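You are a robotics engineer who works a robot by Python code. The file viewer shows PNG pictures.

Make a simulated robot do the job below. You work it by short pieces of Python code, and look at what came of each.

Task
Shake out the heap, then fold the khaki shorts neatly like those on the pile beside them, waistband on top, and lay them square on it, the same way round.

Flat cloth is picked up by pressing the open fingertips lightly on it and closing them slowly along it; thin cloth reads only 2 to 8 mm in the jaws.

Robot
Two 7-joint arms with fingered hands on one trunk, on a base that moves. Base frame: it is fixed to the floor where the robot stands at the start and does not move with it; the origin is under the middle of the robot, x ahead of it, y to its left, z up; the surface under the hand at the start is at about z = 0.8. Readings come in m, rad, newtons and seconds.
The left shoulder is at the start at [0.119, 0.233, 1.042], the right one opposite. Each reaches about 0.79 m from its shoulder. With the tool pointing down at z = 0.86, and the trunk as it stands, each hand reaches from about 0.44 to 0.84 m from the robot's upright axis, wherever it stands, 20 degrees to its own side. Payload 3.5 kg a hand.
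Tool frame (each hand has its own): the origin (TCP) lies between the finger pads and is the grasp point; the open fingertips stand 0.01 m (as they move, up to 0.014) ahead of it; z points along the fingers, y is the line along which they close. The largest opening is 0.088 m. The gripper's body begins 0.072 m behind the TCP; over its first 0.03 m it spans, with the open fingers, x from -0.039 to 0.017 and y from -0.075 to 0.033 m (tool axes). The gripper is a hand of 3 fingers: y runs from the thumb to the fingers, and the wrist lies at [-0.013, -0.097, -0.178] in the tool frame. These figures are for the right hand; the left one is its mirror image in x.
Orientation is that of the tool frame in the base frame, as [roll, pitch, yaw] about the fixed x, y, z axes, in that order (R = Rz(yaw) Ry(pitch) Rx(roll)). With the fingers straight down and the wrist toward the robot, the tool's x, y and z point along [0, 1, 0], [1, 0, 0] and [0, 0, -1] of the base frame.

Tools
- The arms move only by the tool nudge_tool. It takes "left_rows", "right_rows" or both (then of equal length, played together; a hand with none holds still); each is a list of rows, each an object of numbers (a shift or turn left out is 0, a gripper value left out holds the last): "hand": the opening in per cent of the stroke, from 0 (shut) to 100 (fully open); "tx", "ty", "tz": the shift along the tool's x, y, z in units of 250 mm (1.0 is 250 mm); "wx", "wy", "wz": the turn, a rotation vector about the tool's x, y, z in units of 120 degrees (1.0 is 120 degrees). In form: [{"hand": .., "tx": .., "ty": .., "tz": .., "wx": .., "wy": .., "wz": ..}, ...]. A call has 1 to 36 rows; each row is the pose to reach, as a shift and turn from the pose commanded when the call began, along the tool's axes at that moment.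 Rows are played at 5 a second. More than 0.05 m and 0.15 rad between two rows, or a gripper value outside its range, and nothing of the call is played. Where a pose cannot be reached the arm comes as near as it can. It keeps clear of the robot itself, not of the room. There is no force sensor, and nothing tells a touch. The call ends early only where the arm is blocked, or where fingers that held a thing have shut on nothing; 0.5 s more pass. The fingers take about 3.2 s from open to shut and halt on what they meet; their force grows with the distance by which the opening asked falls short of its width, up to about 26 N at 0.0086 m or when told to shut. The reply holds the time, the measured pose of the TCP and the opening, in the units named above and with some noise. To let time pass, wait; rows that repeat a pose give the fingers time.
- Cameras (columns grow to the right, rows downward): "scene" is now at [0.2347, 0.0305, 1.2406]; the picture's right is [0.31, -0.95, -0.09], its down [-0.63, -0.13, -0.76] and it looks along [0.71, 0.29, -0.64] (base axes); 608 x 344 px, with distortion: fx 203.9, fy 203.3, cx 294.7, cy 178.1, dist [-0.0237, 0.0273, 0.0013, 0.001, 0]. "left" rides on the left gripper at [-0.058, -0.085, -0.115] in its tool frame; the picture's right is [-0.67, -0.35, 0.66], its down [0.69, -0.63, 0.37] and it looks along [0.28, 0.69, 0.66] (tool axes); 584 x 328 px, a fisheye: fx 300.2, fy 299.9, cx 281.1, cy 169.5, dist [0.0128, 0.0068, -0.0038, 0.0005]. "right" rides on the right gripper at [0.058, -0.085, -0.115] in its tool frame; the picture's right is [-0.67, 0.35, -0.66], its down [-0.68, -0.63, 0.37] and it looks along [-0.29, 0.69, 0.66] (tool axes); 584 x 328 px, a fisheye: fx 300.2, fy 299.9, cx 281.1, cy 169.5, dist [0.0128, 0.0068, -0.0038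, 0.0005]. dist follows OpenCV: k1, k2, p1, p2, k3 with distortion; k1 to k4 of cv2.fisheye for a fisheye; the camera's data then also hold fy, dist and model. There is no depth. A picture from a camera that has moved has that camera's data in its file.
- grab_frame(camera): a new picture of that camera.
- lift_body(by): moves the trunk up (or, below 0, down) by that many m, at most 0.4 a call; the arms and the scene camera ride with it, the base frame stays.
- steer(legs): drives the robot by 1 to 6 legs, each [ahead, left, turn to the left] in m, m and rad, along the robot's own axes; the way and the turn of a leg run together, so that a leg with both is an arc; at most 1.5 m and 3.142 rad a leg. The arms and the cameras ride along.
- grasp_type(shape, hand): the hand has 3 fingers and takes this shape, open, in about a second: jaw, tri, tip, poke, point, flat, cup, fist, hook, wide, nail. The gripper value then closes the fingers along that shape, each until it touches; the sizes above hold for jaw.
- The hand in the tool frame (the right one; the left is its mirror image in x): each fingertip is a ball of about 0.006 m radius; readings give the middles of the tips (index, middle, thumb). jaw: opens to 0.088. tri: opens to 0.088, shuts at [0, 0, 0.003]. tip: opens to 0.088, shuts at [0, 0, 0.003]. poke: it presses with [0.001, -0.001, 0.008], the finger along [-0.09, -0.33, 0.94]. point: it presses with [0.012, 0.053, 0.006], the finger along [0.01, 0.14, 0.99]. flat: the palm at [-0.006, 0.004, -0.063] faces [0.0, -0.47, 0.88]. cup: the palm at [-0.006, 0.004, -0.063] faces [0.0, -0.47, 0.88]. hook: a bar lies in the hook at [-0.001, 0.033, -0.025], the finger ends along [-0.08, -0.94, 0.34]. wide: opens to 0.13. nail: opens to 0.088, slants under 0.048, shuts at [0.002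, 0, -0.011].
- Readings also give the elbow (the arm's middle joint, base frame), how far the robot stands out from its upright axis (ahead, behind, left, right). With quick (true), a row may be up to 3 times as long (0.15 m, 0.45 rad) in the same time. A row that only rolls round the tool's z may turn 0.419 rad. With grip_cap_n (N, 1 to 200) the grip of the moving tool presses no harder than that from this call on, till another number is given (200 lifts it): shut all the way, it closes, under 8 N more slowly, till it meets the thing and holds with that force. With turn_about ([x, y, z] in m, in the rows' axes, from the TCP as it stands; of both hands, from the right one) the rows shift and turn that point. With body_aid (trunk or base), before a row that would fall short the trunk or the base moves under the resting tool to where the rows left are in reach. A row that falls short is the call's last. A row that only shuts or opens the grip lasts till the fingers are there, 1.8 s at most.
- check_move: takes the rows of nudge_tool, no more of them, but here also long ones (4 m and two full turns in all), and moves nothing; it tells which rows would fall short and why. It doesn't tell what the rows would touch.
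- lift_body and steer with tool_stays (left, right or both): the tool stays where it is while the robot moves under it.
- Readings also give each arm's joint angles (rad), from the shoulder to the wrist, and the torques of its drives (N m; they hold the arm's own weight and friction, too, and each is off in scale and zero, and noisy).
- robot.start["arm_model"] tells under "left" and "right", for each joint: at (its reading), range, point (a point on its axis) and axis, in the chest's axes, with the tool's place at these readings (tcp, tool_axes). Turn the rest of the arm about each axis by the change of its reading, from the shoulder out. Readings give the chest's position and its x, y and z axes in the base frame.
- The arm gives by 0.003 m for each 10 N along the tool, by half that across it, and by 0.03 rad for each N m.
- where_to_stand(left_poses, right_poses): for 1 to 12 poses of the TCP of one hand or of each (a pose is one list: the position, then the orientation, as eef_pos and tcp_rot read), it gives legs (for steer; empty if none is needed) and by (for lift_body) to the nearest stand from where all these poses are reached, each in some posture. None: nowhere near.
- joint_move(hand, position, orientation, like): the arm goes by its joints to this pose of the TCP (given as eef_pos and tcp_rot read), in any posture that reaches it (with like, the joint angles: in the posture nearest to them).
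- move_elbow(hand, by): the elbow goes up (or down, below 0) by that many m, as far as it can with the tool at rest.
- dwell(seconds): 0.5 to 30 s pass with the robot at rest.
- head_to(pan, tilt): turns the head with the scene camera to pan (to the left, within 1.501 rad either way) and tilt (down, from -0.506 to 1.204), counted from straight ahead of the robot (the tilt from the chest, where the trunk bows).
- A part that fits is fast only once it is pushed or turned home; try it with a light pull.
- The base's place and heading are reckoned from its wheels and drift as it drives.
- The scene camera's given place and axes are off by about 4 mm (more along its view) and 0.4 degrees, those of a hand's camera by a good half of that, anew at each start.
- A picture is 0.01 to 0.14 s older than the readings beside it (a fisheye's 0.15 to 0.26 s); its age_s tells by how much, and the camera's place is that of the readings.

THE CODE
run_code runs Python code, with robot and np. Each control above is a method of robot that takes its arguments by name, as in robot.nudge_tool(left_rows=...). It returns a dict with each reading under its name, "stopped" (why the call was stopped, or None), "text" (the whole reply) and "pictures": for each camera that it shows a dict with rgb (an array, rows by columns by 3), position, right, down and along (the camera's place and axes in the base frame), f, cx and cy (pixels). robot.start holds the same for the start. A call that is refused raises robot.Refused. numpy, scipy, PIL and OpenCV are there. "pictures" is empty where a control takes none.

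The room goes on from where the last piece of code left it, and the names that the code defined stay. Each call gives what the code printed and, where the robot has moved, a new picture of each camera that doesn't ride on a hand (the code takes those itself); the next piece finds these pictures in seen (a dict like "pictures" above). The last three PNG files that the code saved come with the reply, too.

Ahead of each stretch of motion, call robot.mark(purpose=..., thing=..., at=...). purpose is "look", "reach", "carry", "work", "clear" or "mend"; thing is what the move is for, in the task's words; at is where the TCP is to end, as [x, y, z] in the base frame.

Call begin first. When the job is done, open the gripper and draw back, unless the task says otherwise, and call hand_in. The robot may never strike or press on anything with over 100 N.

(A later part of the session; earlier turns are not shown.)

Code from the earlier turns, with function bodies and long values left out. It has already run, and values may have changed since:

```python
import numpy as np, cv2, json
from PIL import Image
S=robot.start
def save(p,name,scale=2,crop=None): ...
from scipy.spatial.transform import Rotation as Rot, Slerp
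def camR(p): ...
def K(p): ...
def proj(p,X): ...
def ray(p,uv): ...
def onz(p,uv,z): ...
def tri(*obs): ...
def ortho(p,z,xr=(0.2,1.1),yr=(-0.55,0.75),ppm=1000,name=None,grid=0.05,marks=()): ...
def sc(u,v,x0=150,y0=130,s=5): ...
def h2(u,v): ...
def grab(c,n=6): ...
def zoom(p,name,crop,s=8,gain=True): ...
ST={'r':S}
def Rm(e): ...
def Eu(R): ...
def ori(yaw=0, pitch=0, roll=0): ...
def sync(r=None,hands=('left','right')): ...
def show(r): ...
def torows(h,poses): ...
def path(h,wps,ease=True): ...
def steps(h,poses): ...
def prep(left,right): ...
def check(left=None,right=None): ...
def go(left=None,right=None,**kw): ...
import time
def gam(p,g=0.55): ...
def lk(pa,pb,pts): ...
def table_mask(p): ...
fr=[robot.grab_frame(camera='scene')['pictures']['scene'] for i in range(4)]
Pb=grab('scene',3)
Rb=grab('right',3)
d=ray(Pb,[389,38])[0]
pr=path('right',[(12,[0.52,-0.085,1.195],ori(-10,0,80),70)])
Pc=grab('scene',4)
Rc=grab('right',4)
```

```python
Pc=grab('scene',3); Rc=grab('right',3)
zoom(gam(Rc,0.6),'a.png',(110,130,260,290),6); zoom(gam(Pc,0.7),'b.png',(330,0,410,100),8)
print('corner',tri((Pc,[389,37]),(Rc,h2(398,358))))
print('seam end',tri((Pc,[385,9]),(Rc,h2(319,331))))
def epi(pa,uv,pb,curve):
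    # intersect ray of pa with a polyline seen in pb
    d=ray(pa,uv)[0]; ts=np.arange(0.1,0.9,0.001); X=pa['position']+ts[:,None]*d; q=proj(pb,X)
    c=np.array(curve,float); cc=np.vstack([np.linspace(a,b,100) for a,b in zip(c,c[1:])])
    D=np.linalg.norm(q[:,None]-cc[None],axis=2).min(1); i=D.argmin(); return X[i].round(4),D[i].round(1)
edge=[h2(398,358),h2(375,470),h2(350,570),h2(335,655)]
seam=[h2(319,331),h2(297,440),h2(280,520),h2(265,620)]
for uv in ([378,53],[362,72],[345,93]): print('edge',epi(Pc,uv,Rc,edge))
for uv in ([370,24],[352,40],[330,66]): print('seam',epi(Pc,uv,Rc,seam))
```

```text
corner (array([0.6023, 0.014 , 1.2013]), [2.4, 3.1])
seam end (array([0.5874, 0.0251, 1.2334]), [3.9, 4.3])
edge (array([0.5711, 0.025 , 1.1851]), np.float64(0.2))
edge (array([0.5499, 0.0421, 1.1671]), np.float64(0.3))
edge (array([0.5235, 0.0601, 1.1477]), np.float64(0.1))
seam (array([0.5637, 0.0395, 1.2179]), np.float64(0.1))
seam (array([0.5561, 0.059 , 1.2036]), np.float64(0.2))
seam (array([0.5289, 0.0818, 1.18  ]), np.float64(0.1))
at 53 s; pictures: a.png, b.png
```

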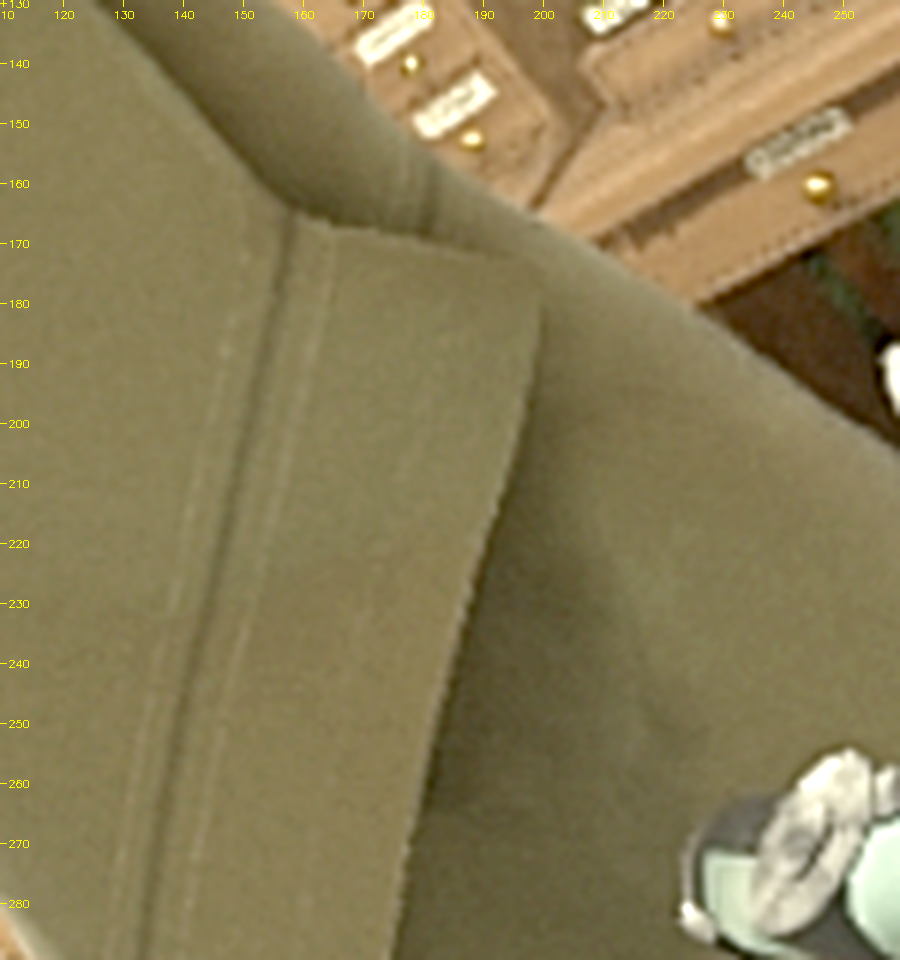

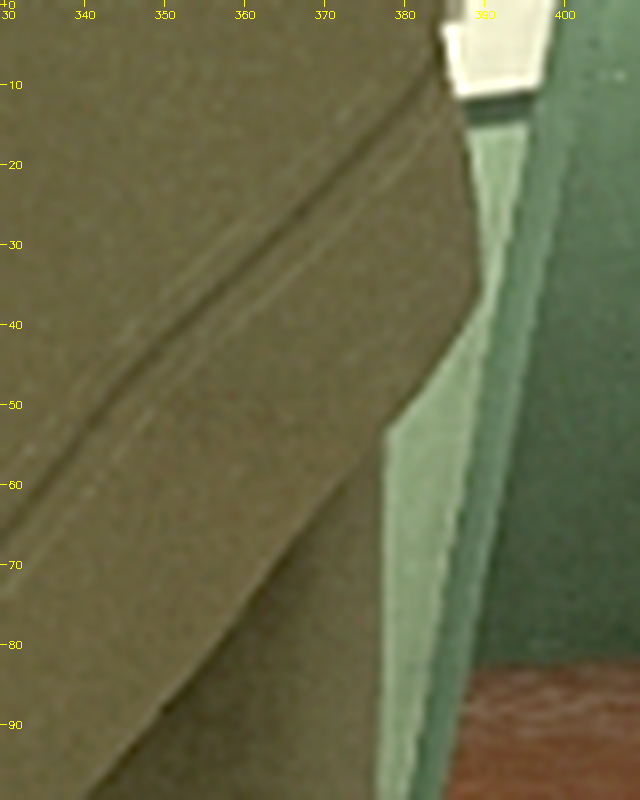

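```python
G=np.array([0.575,0.031,1.207]); Rg=ori(48,0,85)
pre=G-0.05*Rg[:,2]
pr=path('right',[(6,[0.61,-0.06,1.203],ori(28,0,83),48),(9,pre,Rg,44)])
r=check(right=pr+[(G,Rg,44)])
if 'every row' in r['text']:
    robot.mark(purpose='reach',thing='waistband corner of the khaki shorts',at=G.tolist())
    r=go(right=pr)
    Pd=grab('scene',3); Rd=grab('right',3); save(gam(Rd,0.7),'a.png',2); zoom(gam(Pd,0.7),'b.png',(330,0,480,110),6)
```

```text
{'right': (np.float64(0.05), 0.132)}
right hand would fall short: row 8, 9 (row 8: joint 7 at its end (1 is at the shoulder); short by 0.016 m and 0.087 rad; another posture of the arm reaches the last pose; with body_aid the robot looks for a place from which the rows are in reach)
right fingertips at the last pose, as now bent (base frame): [[0.596, 0.06, 1.213], [0.597, 0.059, 1.199], [0.547, 0.005, 1.208]]
at 53 s; pictures: scene
```

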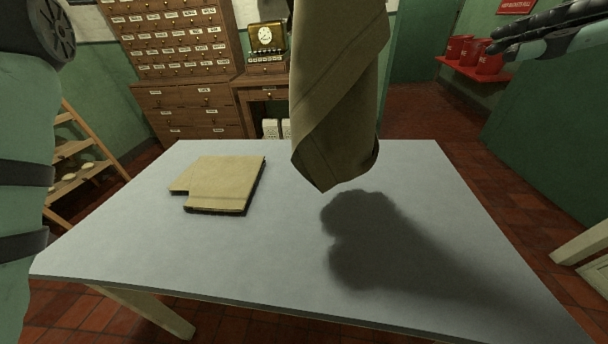

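```python
AM=S['arm_model']
def fk(h,q,chest=None):
    m=AM[h]; R=np.eye(3); t=np.zeros(3); pts=[];axs=[]
    for i in range(7):
        a=np.array(m['axis'][i]); a=a/np.linalg.norm(a); p=np.array(m['point'][i])
        pts.append(R@p+t); axs.append(R@a)
        Ri=Rot.from_rotvec(a*(q[i]-m['at'][i])).as_matrix()
        t=t+R@(p-Ri@p); R=R@Ri
    P=R@np.array(m['tcp'])+t; Rt=R@np.array(m['tool_axes']).T
    cp,cR=chest or (np.array(ST['r']['chest position']),np.array(ST['r']['chest axes']).T)
    return cp+cR@P, cR@Rt, np.array(pts)@cR.T+cp, np.array(axs)@cR.T
for h in ('left','right'):
    p,R,pts,ax=fk(h,ST['r'][h+'_joint angles']); print(h,p.round(4),ST['r'][h+'_eef_pos'],Rot.from_matrix(R.T@Rm(ST['r'][h+'_tcp_rot'])).magnitude())
def track(h,poses,q=None,chest=None):
    q=np.array(q if q is not None else ST['r'][h+'_joint angles'],float); lo,hi=np.array(AM[h]['range']).T; out=[]
    for p,R,*_ in poses:
        for it in range(40):
            P,Rt,pts,ax=fk(h,q,chest)
            e=np.r_[np.array(p)-P,0.3*Rot.from_matrix(R@Rt.T).as_rotvec()]
            if np.linalg.norm(e)<3e-4: break
            J=np.vstack([np.cross(ax,P-pts).T,0.3*ax.T])
            dq=J.T@np.linalg.solve(J@J.T+1e-4*np.eye(6),e); dq*=min(1,0.2/np.abs(dq).max())
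            q=np.clip(q+dq,lo+0.02,hi-0.02)
        out.append((q.copy(),np.linalg.norm(e)))
    return out
for yaw,roll,pitch in [(48,85,0),(35,85,0),(25,85,0),(45,60,0),(45,45,0),(45,70,20),(45,100,0)]:
    Rg=ori(yaw,pitch,roll); pre=G-0.05*Rg[:,2]
    pr=path('right',[(10,pre,Rg,44),(13,G,Rg,44)])
    o=track('right',pr); print(yaw,roll,pitch,o[-1][0].round(2),round(max(e for q,e in o),4)); print('   ',robot.check_move(right_rows=torows('right',pr))['text'].split('\n')[0][:150])
```

```text
left [0.5941 0.1001 1.5047] [0.5997, 0.1002, 1.5009] 0.0039677511623345384
right [ 0.5148 -0.0863  1.1994] [0.5192, -0.0857, 1.1958] 0.005148070424590678
48 85 0 [ 1.76  0.46 -0.26  0.9  -1.56  1.68 -2.98] 0.1089
    right hand would fall short: row 9, 10, 11, 12 (row 9: joint 7 at its end (1 is at the shoulder); short by 0.005 m and 0.052 rad; another posture of t
35 85 0 [ 1.71  0.71 -0.56  1.24 -1.23  1.16 -2.66] 0.0002
    every row is in reach
25 85 0 [ 1.66  0.8  -0.58  1.45 -1.36  0.93 -2.34] 0.0001
    every row is in reach
45 60 0 [ 1.98  0.6  -0.61  0.83 -1.56  1.73 -2.98] 0.1911
    right hand would fall short: row 9, 10, 11, 12, 13 (row 9: joint 7 at its end (1 is at the shoulder); short by 0.013 m and 0.14 rad; another posture o
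45 45 0 [ 2.14  0.63 -0.83  0.78 -1.56  1.76 -2.98] 0.2252
    right hand would fall short: row 8, 9, 10, 11, 12, 13 (row 8: joint 7 at its end (1 is at the shoulder); short by 0.007 m and 0.087 rad; another postu
45 70 20 [ 1.71  0.5  -0.25  1.06 -1.57  1.5  -2.98] 0.1384
    right hand would fall short: row 8, 9, 10, 11, 12, 13 (row 8: joint 7 at its end (1 is at the shoulder); short by 0.003 m and 0.035 rad; another postu
45 100 0 [ 1.64  0.57 -0.46  1.11 -1.08  1.26 -2.79] 0.0002
    every row is in reach
at 53 s; pictures: scene
```

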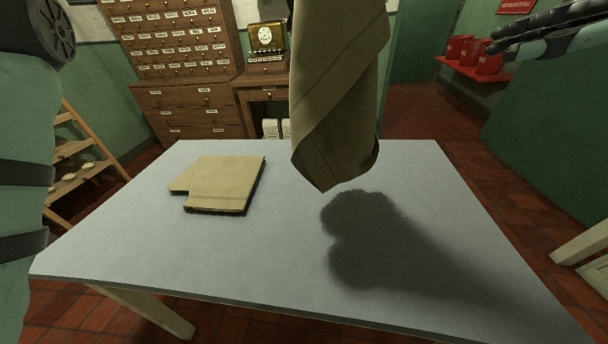

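```python
Rg=ori(38,0,92); appr=np.array([-0.80,0.58,0.1]); appr/=np.linalg.norm(appr)
pre=G-0.048*appr
pr=path('right',[(5,[0.603,-0.055,1.20],ori(22,0,88),52),(8,pre,Rg,46)])
r=check(right=pr+path('right',[(1,(pre+G)/2,Rg,46),(2,G,Rg,46)],ease=False))
if 'every row' in r['text']:
    robot.mark(purpose='reach',thing='waistband corner of the khaki shorts',at=G.tolist())
    r=go(right=pr)
    Pd=grab('scene',3); Rd=grab('right',3); save(gam(Rd,0.7),'a.png',2); zoom(gam(Pd,0.7),'b.png',(330,0,480,110),6)
    print(proj(Rd,G),proj(Rd,[0.602,0.014,1.201]))
```

```text
{'right': (np.float64(0.0253), 0.131)}
every row is in reach
right fingertips at the last pose, as now bent (base frame): [[0.601, 0.055, 1.214], [0.601, 0.056, 1.2], [0.543, 0.01, 1.209]]
t 55.1 stopped None
left [0.5993, 0.1004, 1.5009] w 0.0 q [2.494, 0.766, -0.531, 0.848, 1.424, -1.405, 0.632] elb [0.33, 0.277, 1.264] err [-0.0007  0.0004  0.0009] 0.004
right [0.6124, 0.0024, 1.2042] w 0.0408 q [1.707, 0.651, -0.499, 1.004, -1.148, 1.328, -2.876] elb [0.414, -0.301, 1.045] err [-0.0013 -0.0006  0.002 ] 0.008
[[213.10406596 255.37601537]] [[255.61623434 237.41993061]]
at 57 s; pictures: scene, a.png, b.png
```

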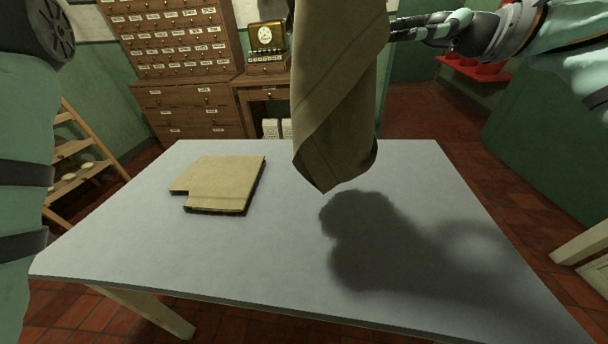

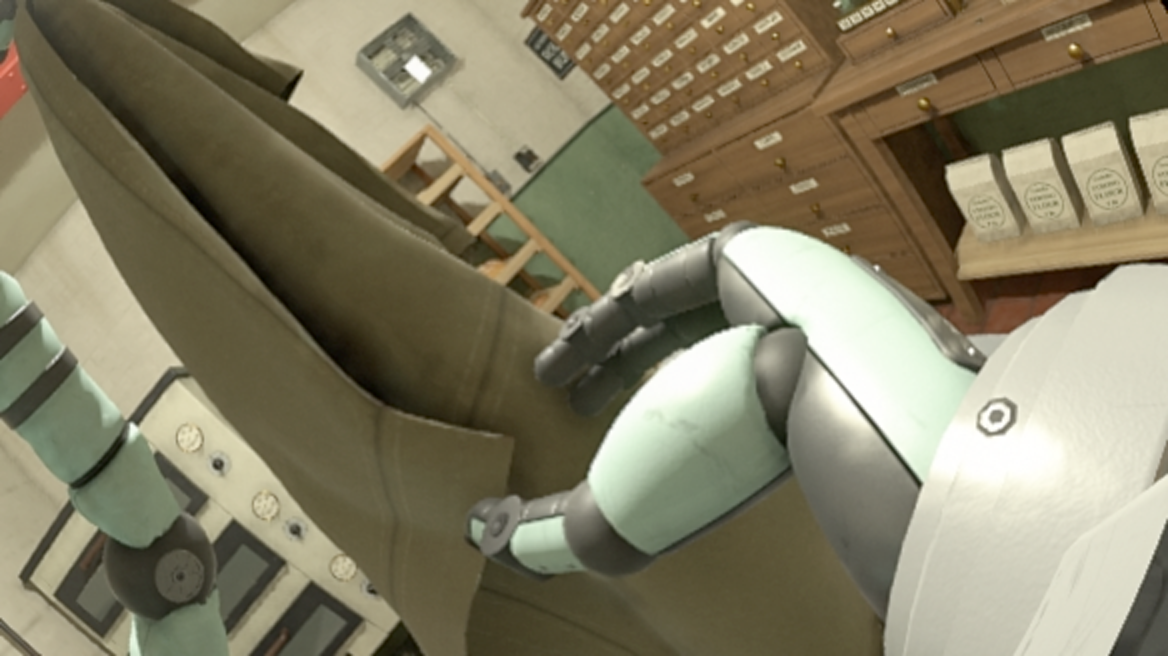

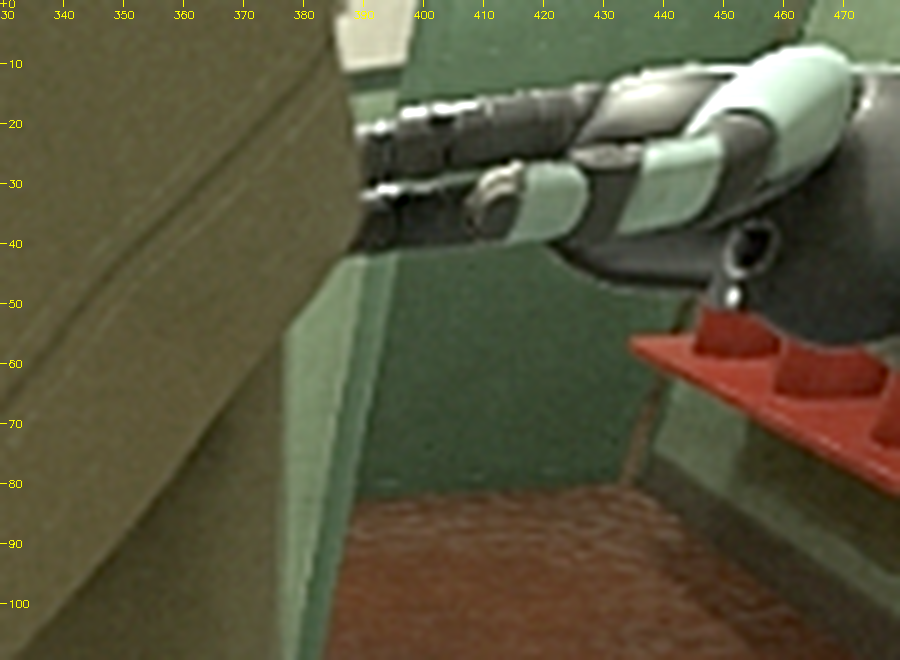

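```python
print('corner',tri((Pd,[389,37]),(Rd,h2(514,437))),tri((Rc,[199.5,175]),(Rd,h2(514,437))))
print('seam end',tri((Pd,[385,9]),(Rd,h2(383,403))),tri((Rc,[158,164]),(Rd,h2(383,403))))
edge=[h2(514,437),h2(505,500),h2(485,565),h2(470,610),h2(466,655)]
seam=[h2(383,403),h2(382,470),h2(390,530),h2(392,590)]
for uv in ([383,46],[378,53],[362,73]): print('edge',epi(Pd,uv,Rd,edge))
for uv in ([370,24],[352,40]): print('seam',epi(Pd,uv,Rd,seam))
```

```text
corner (array([0.6097, 0.0154, 1.2022]), [4.2, 9.2]) (array([0.6101, 0.0186, 1.2053]), [1.2, 2.1])
seam end (array([0.5921, 0.0258, 1.2341]), [5.3, 8.9]) (array([0.5916, 0.0307, 1.2381]), [0.5, 0.7])
edge (array([0.585 , 0.0204, 1.1905]), np.float64(0.2))
edge (array([0.5751, 0.0256, 1.1842]), np.float64(0.5))
edge (array([0.5497, 0.0425, 1.1657]), np.float64(0.1))
seam (array([0.5677, 0.0403, 1.2172]), np.float64(0.1))
seam (array([0.5542, 0.0594, 1.2035]), np.float64(0.5))
at 57 s; pictures: none, as the robot has not moved
```

```python
G=np.array([0.579,0.030,1.207])
pr=path('right',[(4,G,Rg,40),(10,None,None,0),(11,None,None,0)],ease=False)
r=go(right=pr); print(r['right_fingertips'])
Rd=grab('right',3); save(gam(Rd,0.7),'a.png',2)
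```

```text
t 61.3 stopped None
left [0.5995, 0.1008, 1.5007] w 0.0 q [2.492, 0.764, -0.531, 0.848, 1.424, -1.405, 0.632] elb [0.33, 0.277, 1.263] err [-0.0005  0.0008  0.0007] 0.004
right [0.5774, 0.029, 1.2088] w 0.0023 q [1.656, 0.663, -0.494, 1.23, -1.166, 1.162, -2.683] elb [0.412, -0.31, 1.032] err [-0.0016 -0.001   0.0018] 0.005
[[0.0049, 0.0056, 0.003], [-0.0099, 0.0047, 0.0015], [0.0006, -0.0012, -0.0004]]
at 63 s; pictures: scene, a.png
```

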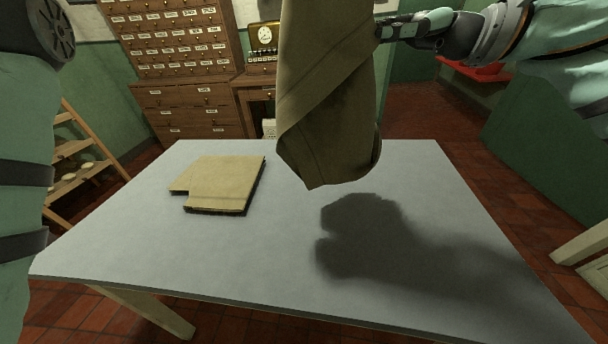

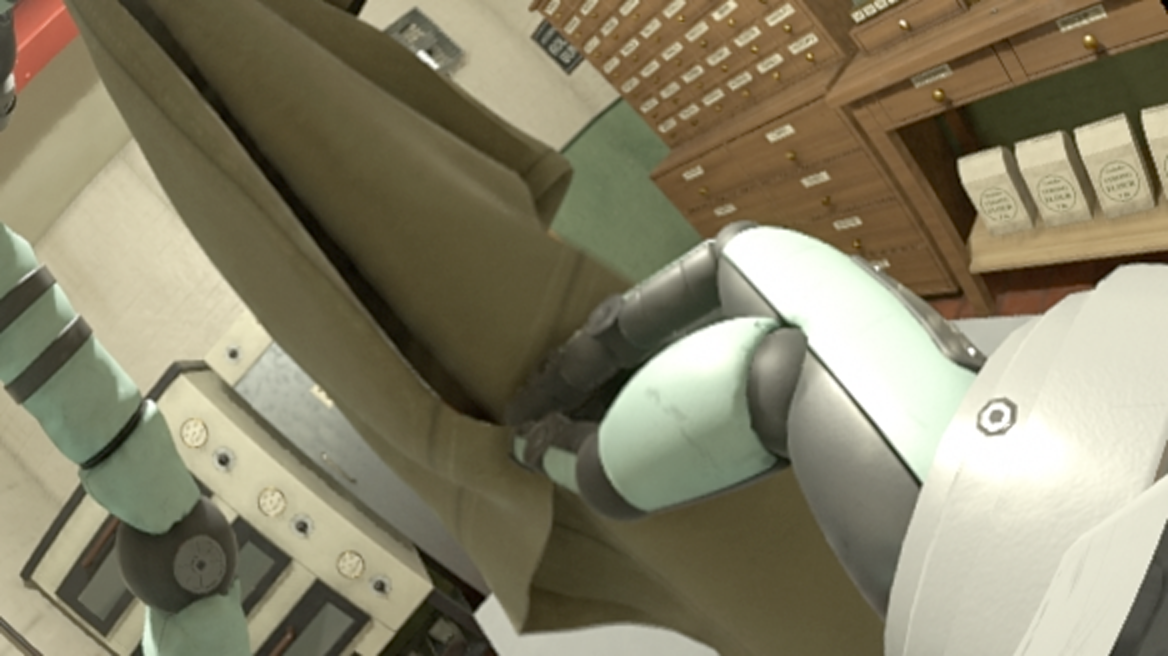

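```python
Rd=grab('right',6); Pd=grab('scene',4)
zoom(gam(Rd,0.6),'a.png',(200,160,330,270),9); zoom(gam(Pd,0.6),'b.png',(340,0,430,70),10)
print(proj(Rd,np.array(ST['r']['right_eef_pos'])))
```

```text
[[269.86183148 225.01486274]]
at 63 s; pictures: a.png, b.png
```

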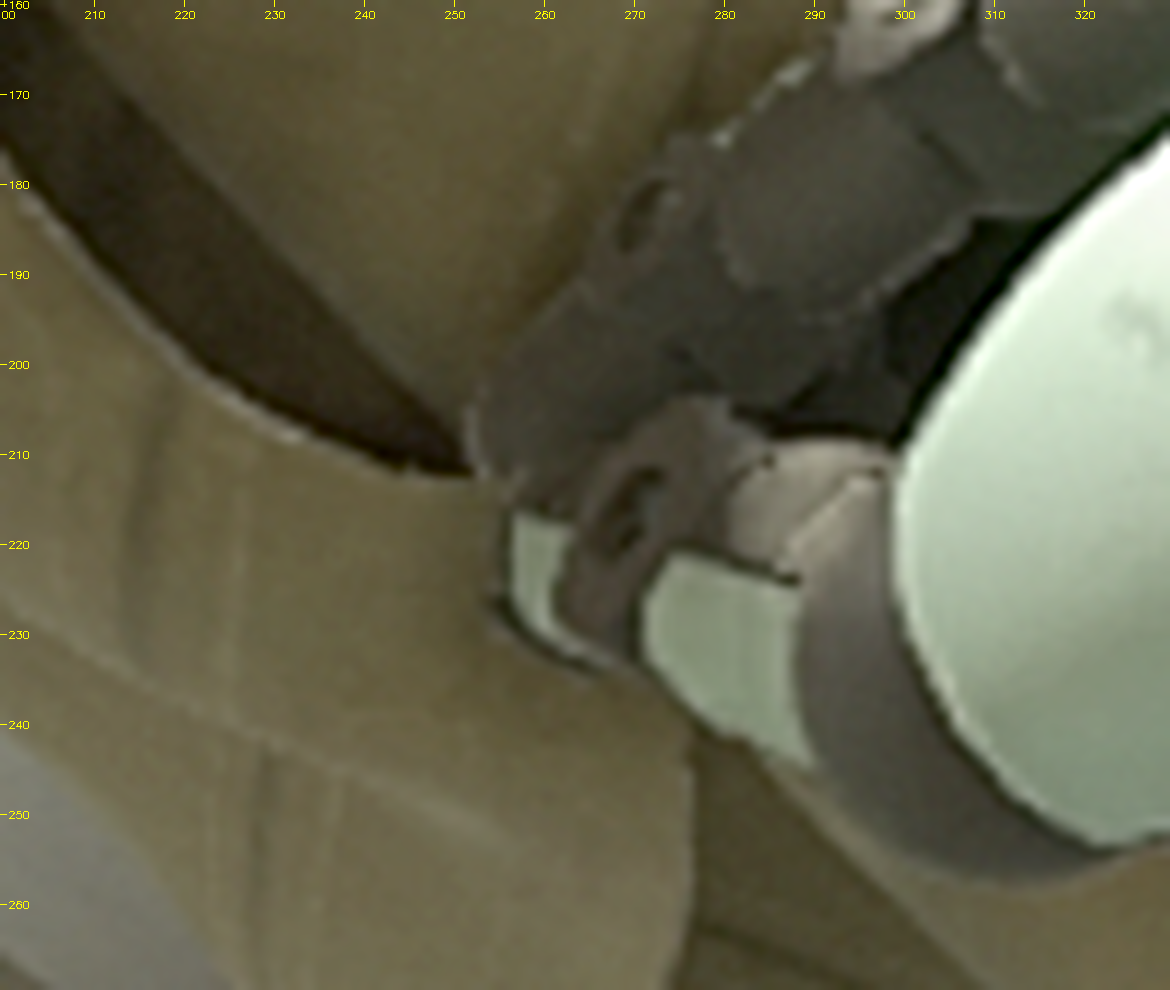

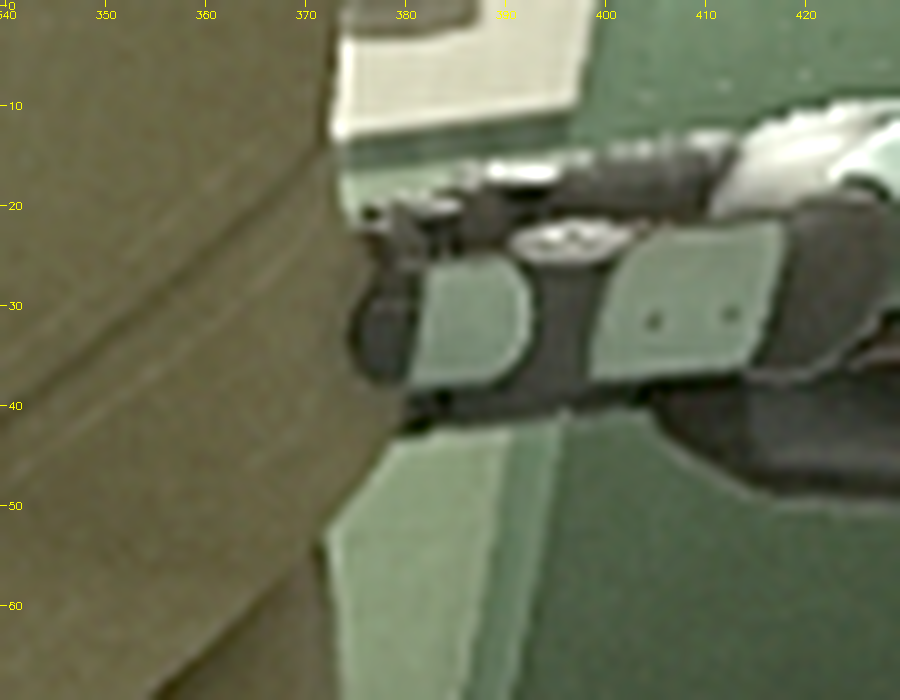

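```python
robot.mark(purpose='work',thing='khaki shorts: pass the weight to the waistband corner',at=[0.58,-0.04,1.42])
pr=path('right',[(7,[0.57,-0.07,1.32],ori(15,15,70),0),(14,[0.58,-0.04,1.42],ori(5,30,50),0)])
pl=path('left',[(7,[0.58,0.16,1.38],ori(-25,50),0),(14,[0.57,0.15,1.25],ori(-25,45),0)])
print([round(float(np.linalg.norm(a[0]-b[0])),3) for a,b in zip(pl,pr)])
r=check(left=pl,right=pr)
if 'every row' in r['text']:
    r=go(left=pl,right=pr); print(r['right_fingertips'],r['left_fingertips'])
    Rd=grab('right',2); save(gam(Rd,0.7),'a.png',2); Ld=grab('left',2); save(gam(Ld,0.7),'b.png',2)
```

```text
[0.29, 0.271, 0.259, 0.253, 0.249, 0.245, 0.238, 0.231, 0.229, 0.231, 0.235, 0.242, 0.25, 0.255]
{'left': (np.float64(0.023), 0.013), 'right': (np.float64(0.0298), 0.099)}
every row is in reach
left fingertips at the last pose, as now bent (base frame): [[0.575, 0.141, 1.253], [0.571, 0.16, 1.249], [0.568, 0.15, 1.25]]
right fingertips at the last pose, as now bent (base frame): [[0.582, -0.034, 1.426], [0.587, -0.043, 1.417], [0.577, -0.04, 1.421]]
t 66.7 stopped None
left [0.5696, 0.1507, 1.2503] w 0.0 q [1.742, 1.232, -0.421, 1.925, 1.527, -1.429, 1.121] elb [0.329, 0.441, 1.11] err [-0.0004  0.0007  0.0003] 0.007
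right [0.5784, -0.0405, 1.4215] w 0.0 q [2.4, 0.953, -0.867, 1.101, -1.843, 1.237, -2.56] elb [0.335, -0.329, 1.238] err [-0.0016 -0.0005  0.0015] 0.002
[[0.0058, 0.0058, 0.0047], [-0.0085, 0.0053, 0.0025], [0.0003, -0.0013, 0.0011]] [[-0.0054, 0.0095, 0.004], [0.0087, -0.0018, -0.0007], [-0.0008, -0.0001, -0.0004]]
at 69 s; pictures: scene, a.png, b.png
```

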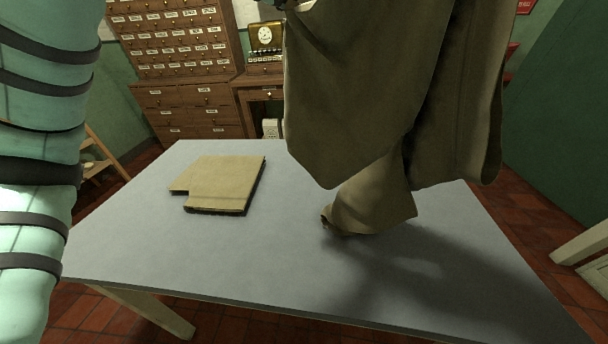

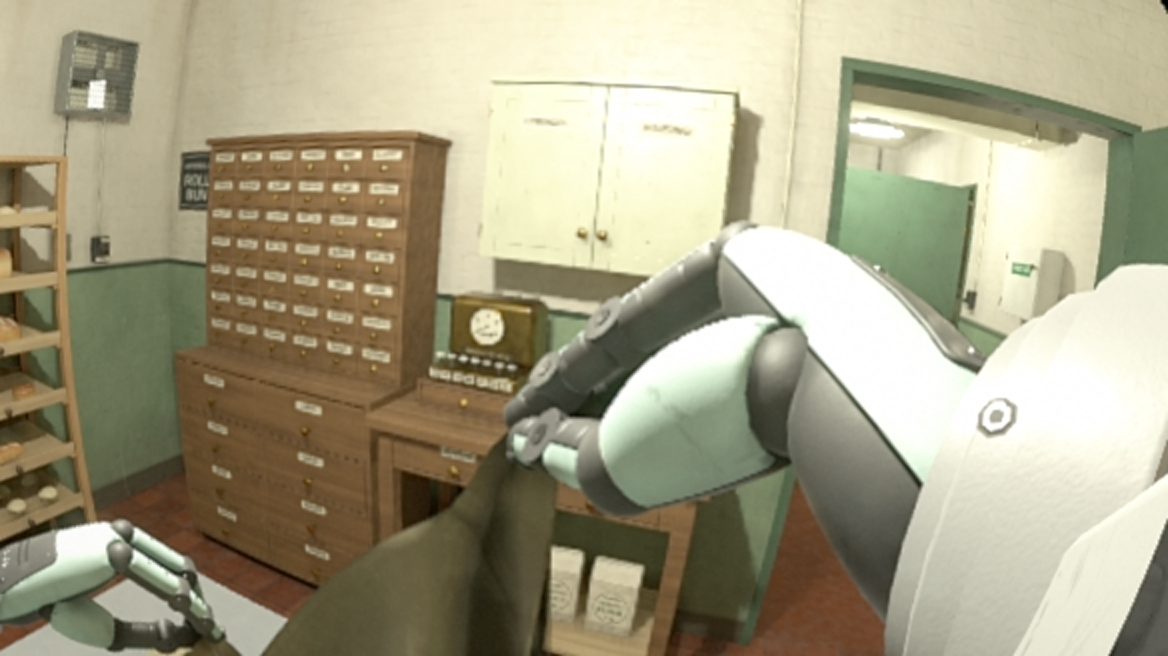

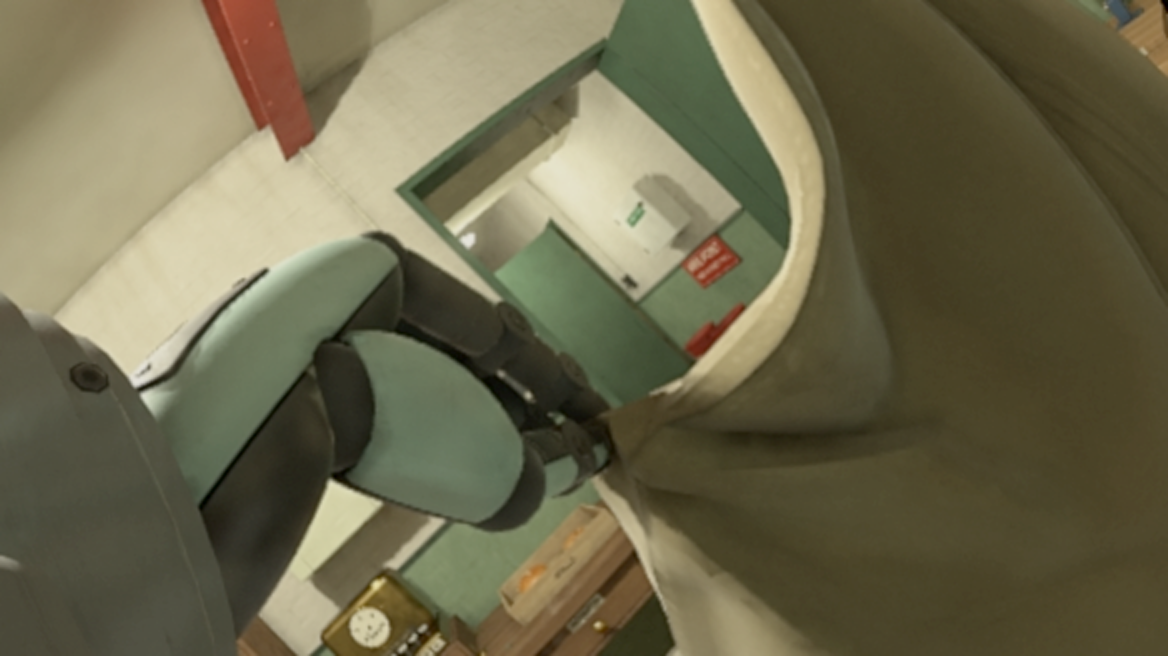

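```python
for o,p in [(ori(-75,10,65),[0.64,-0.05,1.43]),(ori(-85,10,65),[0.63,-0.06,1.43]),(ori(-95,10,70),[0.62,-0.08,1.43])]:
    pr=path('right',[(3,None,None,0),(18,p,o,0)],ease=False)
    pl=path('left',[(3,None,None,45),(8,[0.52,0.25,1.22],ori(0,30,-20),60),(20,[0.46,0.19,1.08],ori(55,0,-75),60)],ease=False)
    r=check(left=pl,right=pr)
    print(track('right',pr)[-1],track('left',pl)[-1])
```

```text
{'left': (np.float64(0.0331), 0.103), 'right': (np.float64(0.0073), 0.091)}
left hand would fall short: row 16, 17, 18, 19, 20 (row 16: joint 2, 4, 7 at its end (1 is at the shoulder); short by 0.004 m and 0.035 rad; the last pose is in reach with the trunk moved by -0.1 m; with body_aid the robot looks for a place from which the rows are in reach)
left fingertips at the last pose, as now bent (base frame): [[0.469, 0.194, 1.084], [0.455, 0.19, 1.071], [0.459, 0.19, 1.08]]
right fingertips at the last pose, as now bent (base frame): [[0.645, -0.054, 1.436], [0.639, -0.058, 1.424], [0.638, -0.05, 1.432]]
(array([ 2.7718965 ,  0.34545968, -1.52767087,  0.37956862, -2.68922757,
        1.82591929, -1.70405872]), np.float64(0.00019632618046681774)) (array([ 1.05565815,  1.26194172, -0.0969118 ,  2.49327   ,  1.56766213,
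       -2.31795323,  2.98197   ]), np.float64(0.15227111723659015))
{'left': (np.float64(0.0331), 0.103), 'right': (np.float64(0.0065), 0.102)}
left hand would fall short: row 16, 17, 18, 19, 20 (row 16: joint 2, 4, 7 at its end (1 is at the shoulder); short by 0.004 m and 0.035 rad; the last pose is in reach with the trunk moved by -0.1 m; with body_aid the robot looks for a place from which the rows are in reach)
right hand would fall short: row 18, 19, 20 (row 18: the arm would meet the robot's body; short by 0.004 m and 0.052 rad; the last pose is in reach with the trunk moved by 0.15 m; with body_aid the robot looks for a place from which the rows are in reach)
left fingertips at the last pose, as now bent (base frame): [[0.469, 0.194, 1.084], [0.455, 0.19, 1.071], [0.459, 0.19, 1.08]]
right fingertips at the last pose, as now bent (base frame): [[0.635, -0.066, 1.436], [0.628, -0.068, 1.424], [0.629, -0.06, 1.432]]
(array([ 2.77725154,  0.19926263, -1.58871037,  0.14457901, -2.78697624,
        1.91793372, -1.77530369]), np.float64(0.00941941838581237)) (array([ 1.05565815,  1.26194172, -0.0969118 ,  2.49327   ,  1.56766213,
       -2.31795323,  2.98197   ]), np.float64(0.15227111723659015))
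{'left': (np.float64(0.0331), 0.103), 'right': (np.float64(0.0068), 0.112)}
left hand would fall short: row 16, 17, 18, 19, 20 (row 16: joint 2, 4, 7 at its end (1 is at the shoulder); short by 0.004 m and 0.035 rad; the last pose is in reach with the trunk moved by -0.1 m; with body_aid the robot looks for a place from which the rows are in reach)
left fingertips at the last pose, as now bent (base frame): [[0.469, 0.194, 1.084], [0.455, 0.19, 1.071], [0.459, 0.19, 1.08]]
right fingertips at the last pose, as now bent (base frame): [[0.624, -0.087, 1.437], [0.618, -0.088, 1.424], [0.619, -0.08, 1.432]]
(array([ 2.78154739,  0.23505087, -1.73893694,  0.26145087, -2.84234   ,
        2.04989882, -1.68103863]), np.float64(0.003708225817429822)) (array([ 1.05565815,  1.26194172, -0.0969118 ,  2.49327   ,  1.56766213,
       -2.31795323,  2.98197   ]), np.float64(0.15227111723659015))
at 74 s; pictures: scene
```

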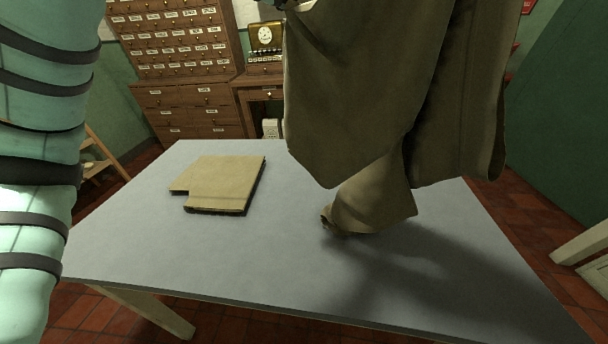

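```python
robot.mark(purpose='reach',thing='waistband corner of the khaki shorts',at=[0.58,-0.03,1.38])
pl=path('left',[(4,None,None,45),(14,[0.555,0.085,1.36],ori(5,15,-65),60)],ease=False)
r=check(left=pl)
if 'every row' in r['text']:
    r=go(left=pl); print(r['right_fingertips'])
    time.sleep(2)
```

```text
{'left': (np.float64(0.0215), 0.108)}
every row is in reach
left fingertips at the last pose, as now bent (base frame): [[0.562, 0.08, 1.366], [0.553, 0.091, 1.352], [0.553, 0.085, 1.361]]
t 80.9 stopped None
left [0.5536, 0.0857, 1.3603] w 0.0543 q [2.025, 1.066, -0.478, 1.52, 1.857, -1.421, 1.831] elb [0.353, 0.386, 1.161] err [-0.0014  0.0007  0.0003] 0.003
right [0.5782, -0.0405, 1.4214] w 0.0 q [2.398, 0.953, -0.867, 1.105, -1.845, 1.236, -2.557] elb [0.335, -0.33, 1.238] err [-0.0018 -0.0005  0.0014] 0.002
[[0.0058, 0.0058, 0.0047], [-0.0071, 0.0063, 0.0039], [0.0005, -0.0011, -0.0003]]
at 81 s; pictures: scene
```

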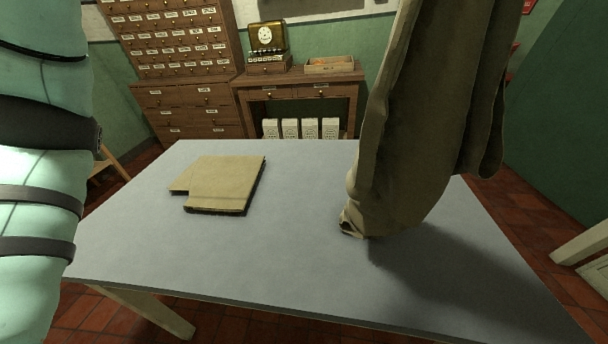

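```python
Re=grab('right',3); Le=grab('left',3); Pe=grab('scene',3)
save(gam(Re,0.7),'a.png',2); save(gam(Le,0.7),'b.png',2); save(gam(Pe,0.7),'c.png',2)
```

```text
at 86 s; pictures: a.png, b.png, c.png
```

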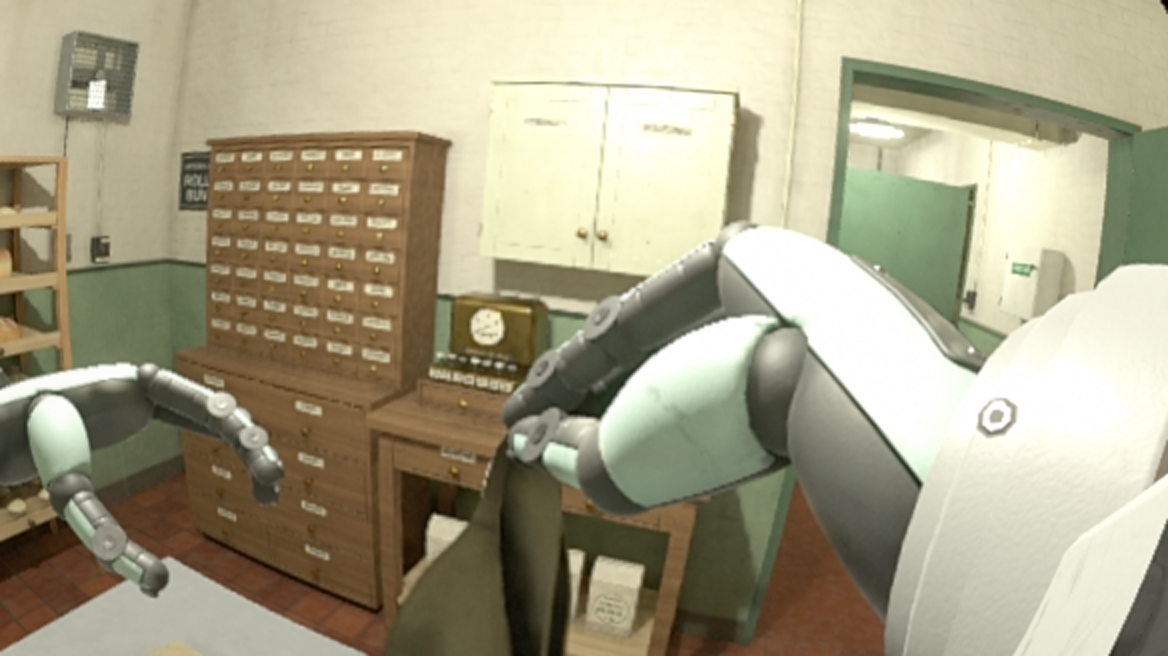

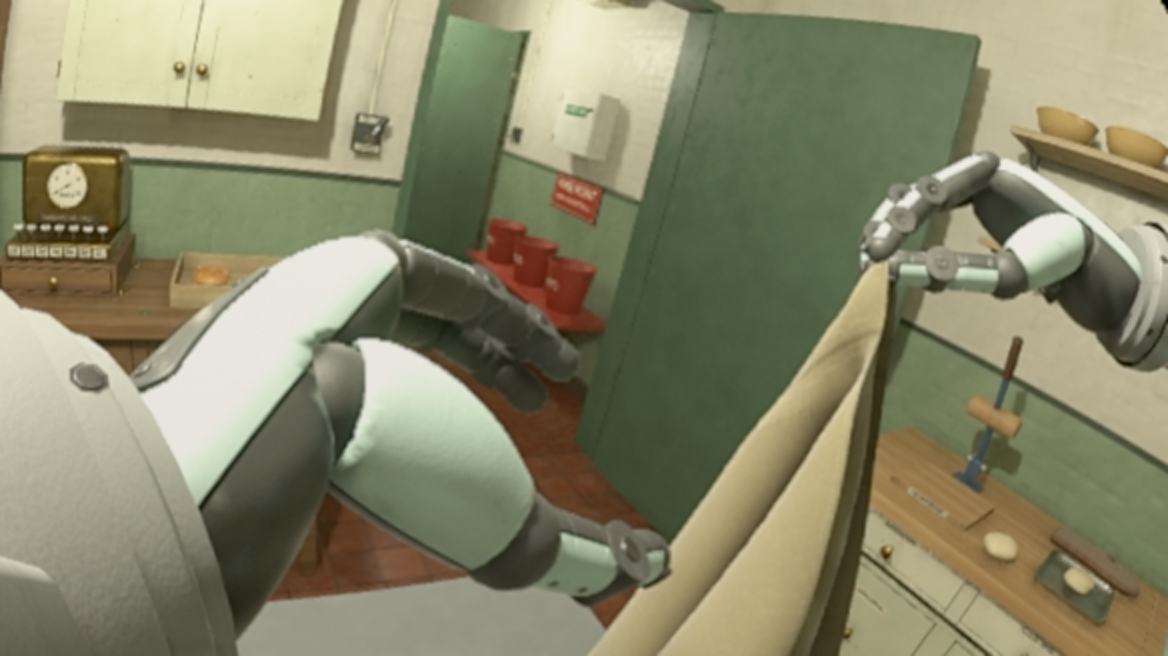

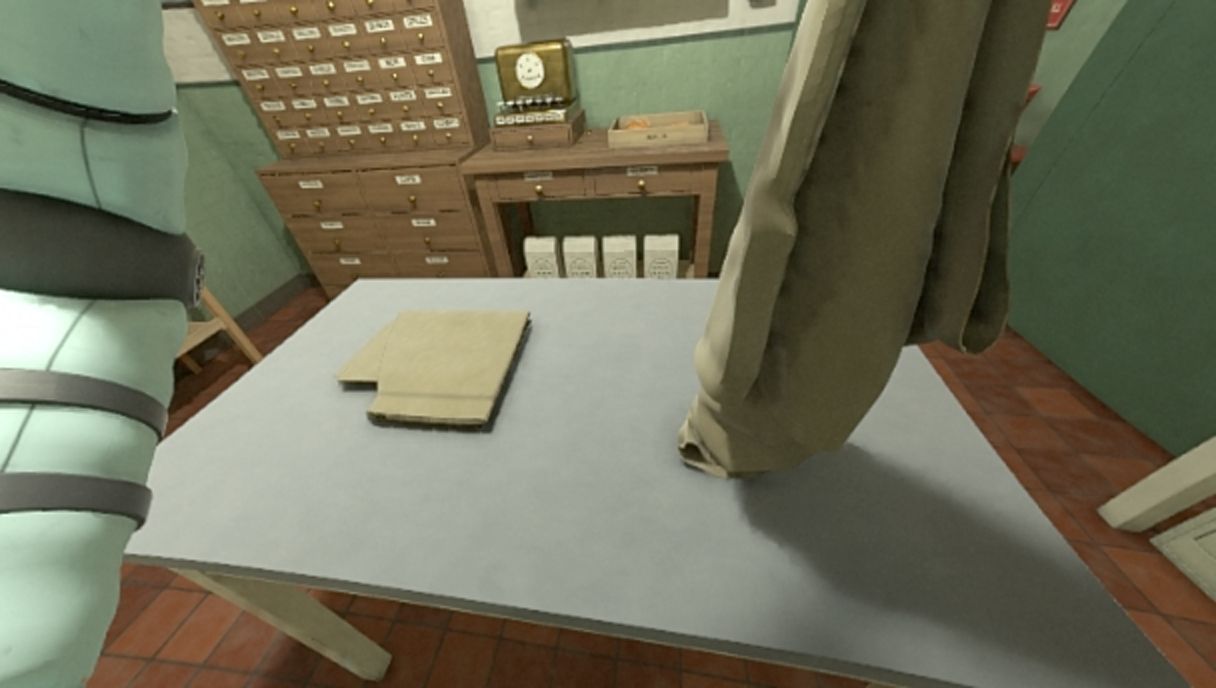

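```python
Re=grab('right',3); Le=grab('left',3)
tip=np.array(ST['r']['right_eef_pos'])
def draw(p,pts,name,crop,s=6,g=0.7):
    im=zoom(gam(p,g),None,crop,s)
    for i,(u,v) in enumerate(proj(p,pts)):
        c=(int((u-crop[0]+.5)*s),int((v-crop[1]+.5)*s)); cv2.circle(im,c,4,(255,0,0),2); cv2.putText(im,str(i),(c[0]+5,c[1]),0,0.5,(255,0,0),1)
    Image.fromarray(im).save(name)
pts=[tip+[0,0,-k] for k in (0,0.02,0.035,0.05)]
draw(Le,pts,'a.png',(370,90,510,230),6); draw(Re,pts,'b.png',(190,190,330,328),6)
Gl=tip+[0.002,-0.004,-0.034]; Rl=ori(3,10,-58)
pl=path('left',[(5,Gl+[0,0.045,0.0],Rl,60),(9,Gl,Rl,60),(16,None,None,0)],ease=False)
r=check(left=pl)
```

```text
{'left': (np.float64(0.0225), 0.03)}
every row is in reach
left fingertips at the last pose, as now bent (base frame): [[0.61, -0.047, 1.396], [0.612, -0.039, 1.383], [0.547, -0.048, 1.38]]
at 86 s; pictures: scene, a.png, b.png
```

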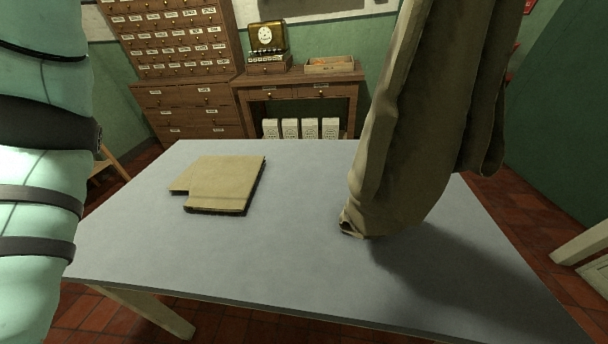

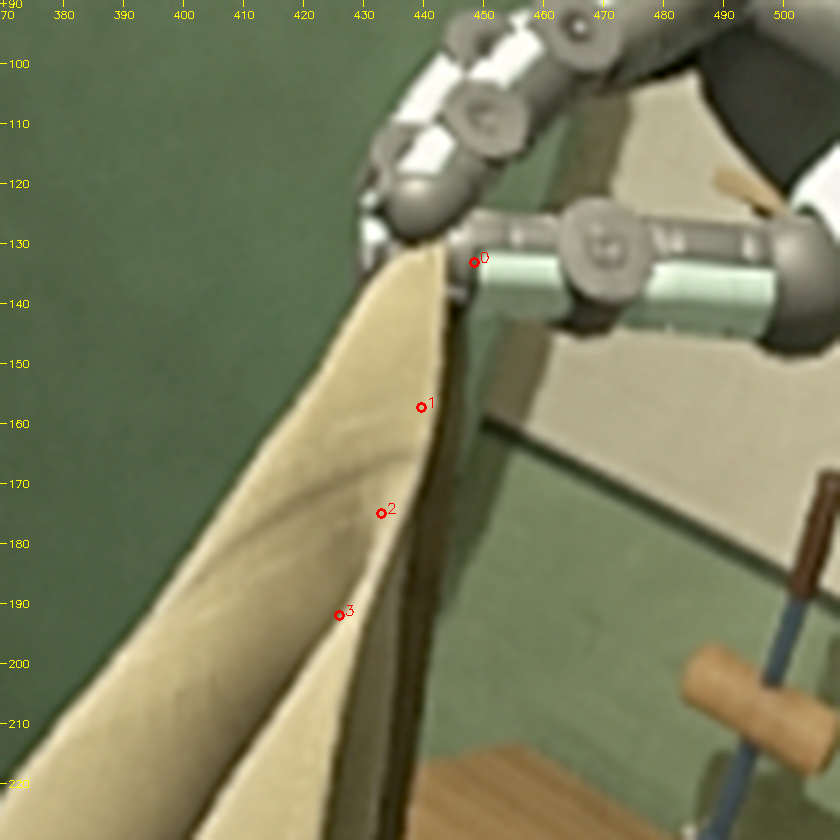

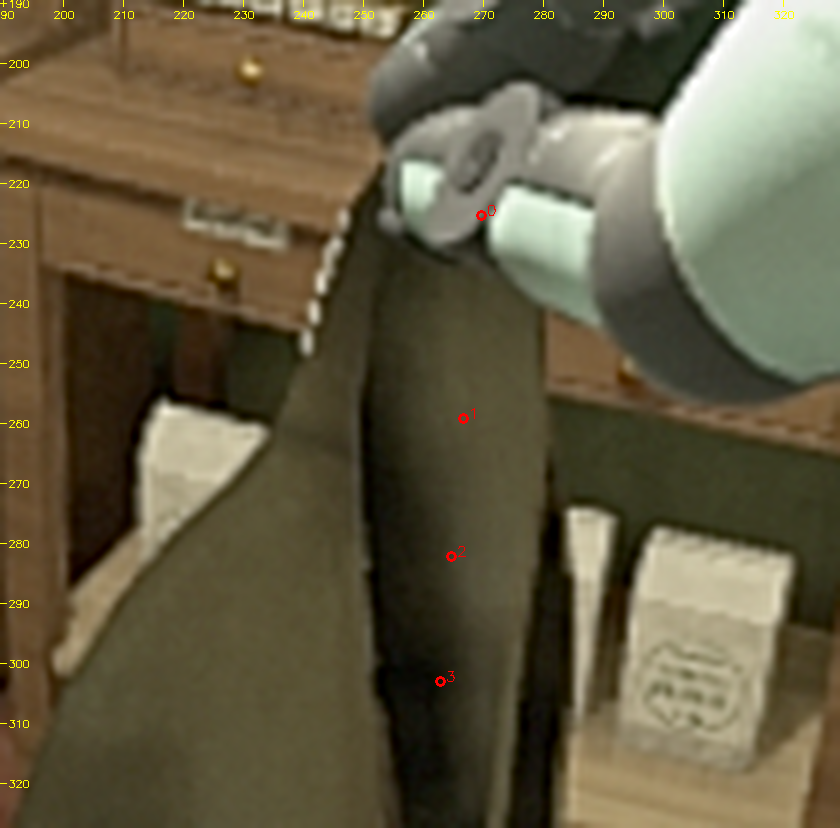

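```python
Gl=tip+[0.005,-0.001,-0.033]
robot.mark(purpose='reach',thing='waistband corner of the khaki shorts',at=Gl.tolist())
pl=path('left',[(4,Gl+[0,0.045,-0.002],Rl,56),(8,Gl,Rl,52),(16,None,None,0),(17,None,None,0)],ease=False)
r=go(left=pl); print(r['left_fingertips'],r['right_fingertips'])
Re=grab('right',3); Le=grab('left',3)
zoom(gam(Re,0.7),'a.png',(130,150,350,328),5); zoom(gam(Le,0.7),'b.png',(220,130,420,328),5)
```

```text
t 91.9 stopped None
left [0.5817, -0.0408, 1.3887] w 0.0044 q [2.354, 0.681, -0.661, 1.023, 1.791, -1.518, 1.782] elb [0.363, 0.257, 1.227] err [-0.0015  0.0007  0.0003] 0.005
right [0.5782, -0.0412, 1.4212] w 0.0 q [2.398, 0.953, -0.867, 1.107, -1.845, 1.236, -2.555] elb [0.335, -0.33, 1.238] err [-0.0018 -0.0012  0.0012] 0.002
[[-0.005, 0.0077, 0.0037], [0.0101, 0.0077, 0.0018], [-0.001, -0.0049, 0.0007]] [[0.0058, 0.0058, 0.0047], [-0.007, 0.0066, 0.0035], [0.0006, 0.0005, -0.0004]]
at 95 s; pictures: scene, a.png, b.png
```

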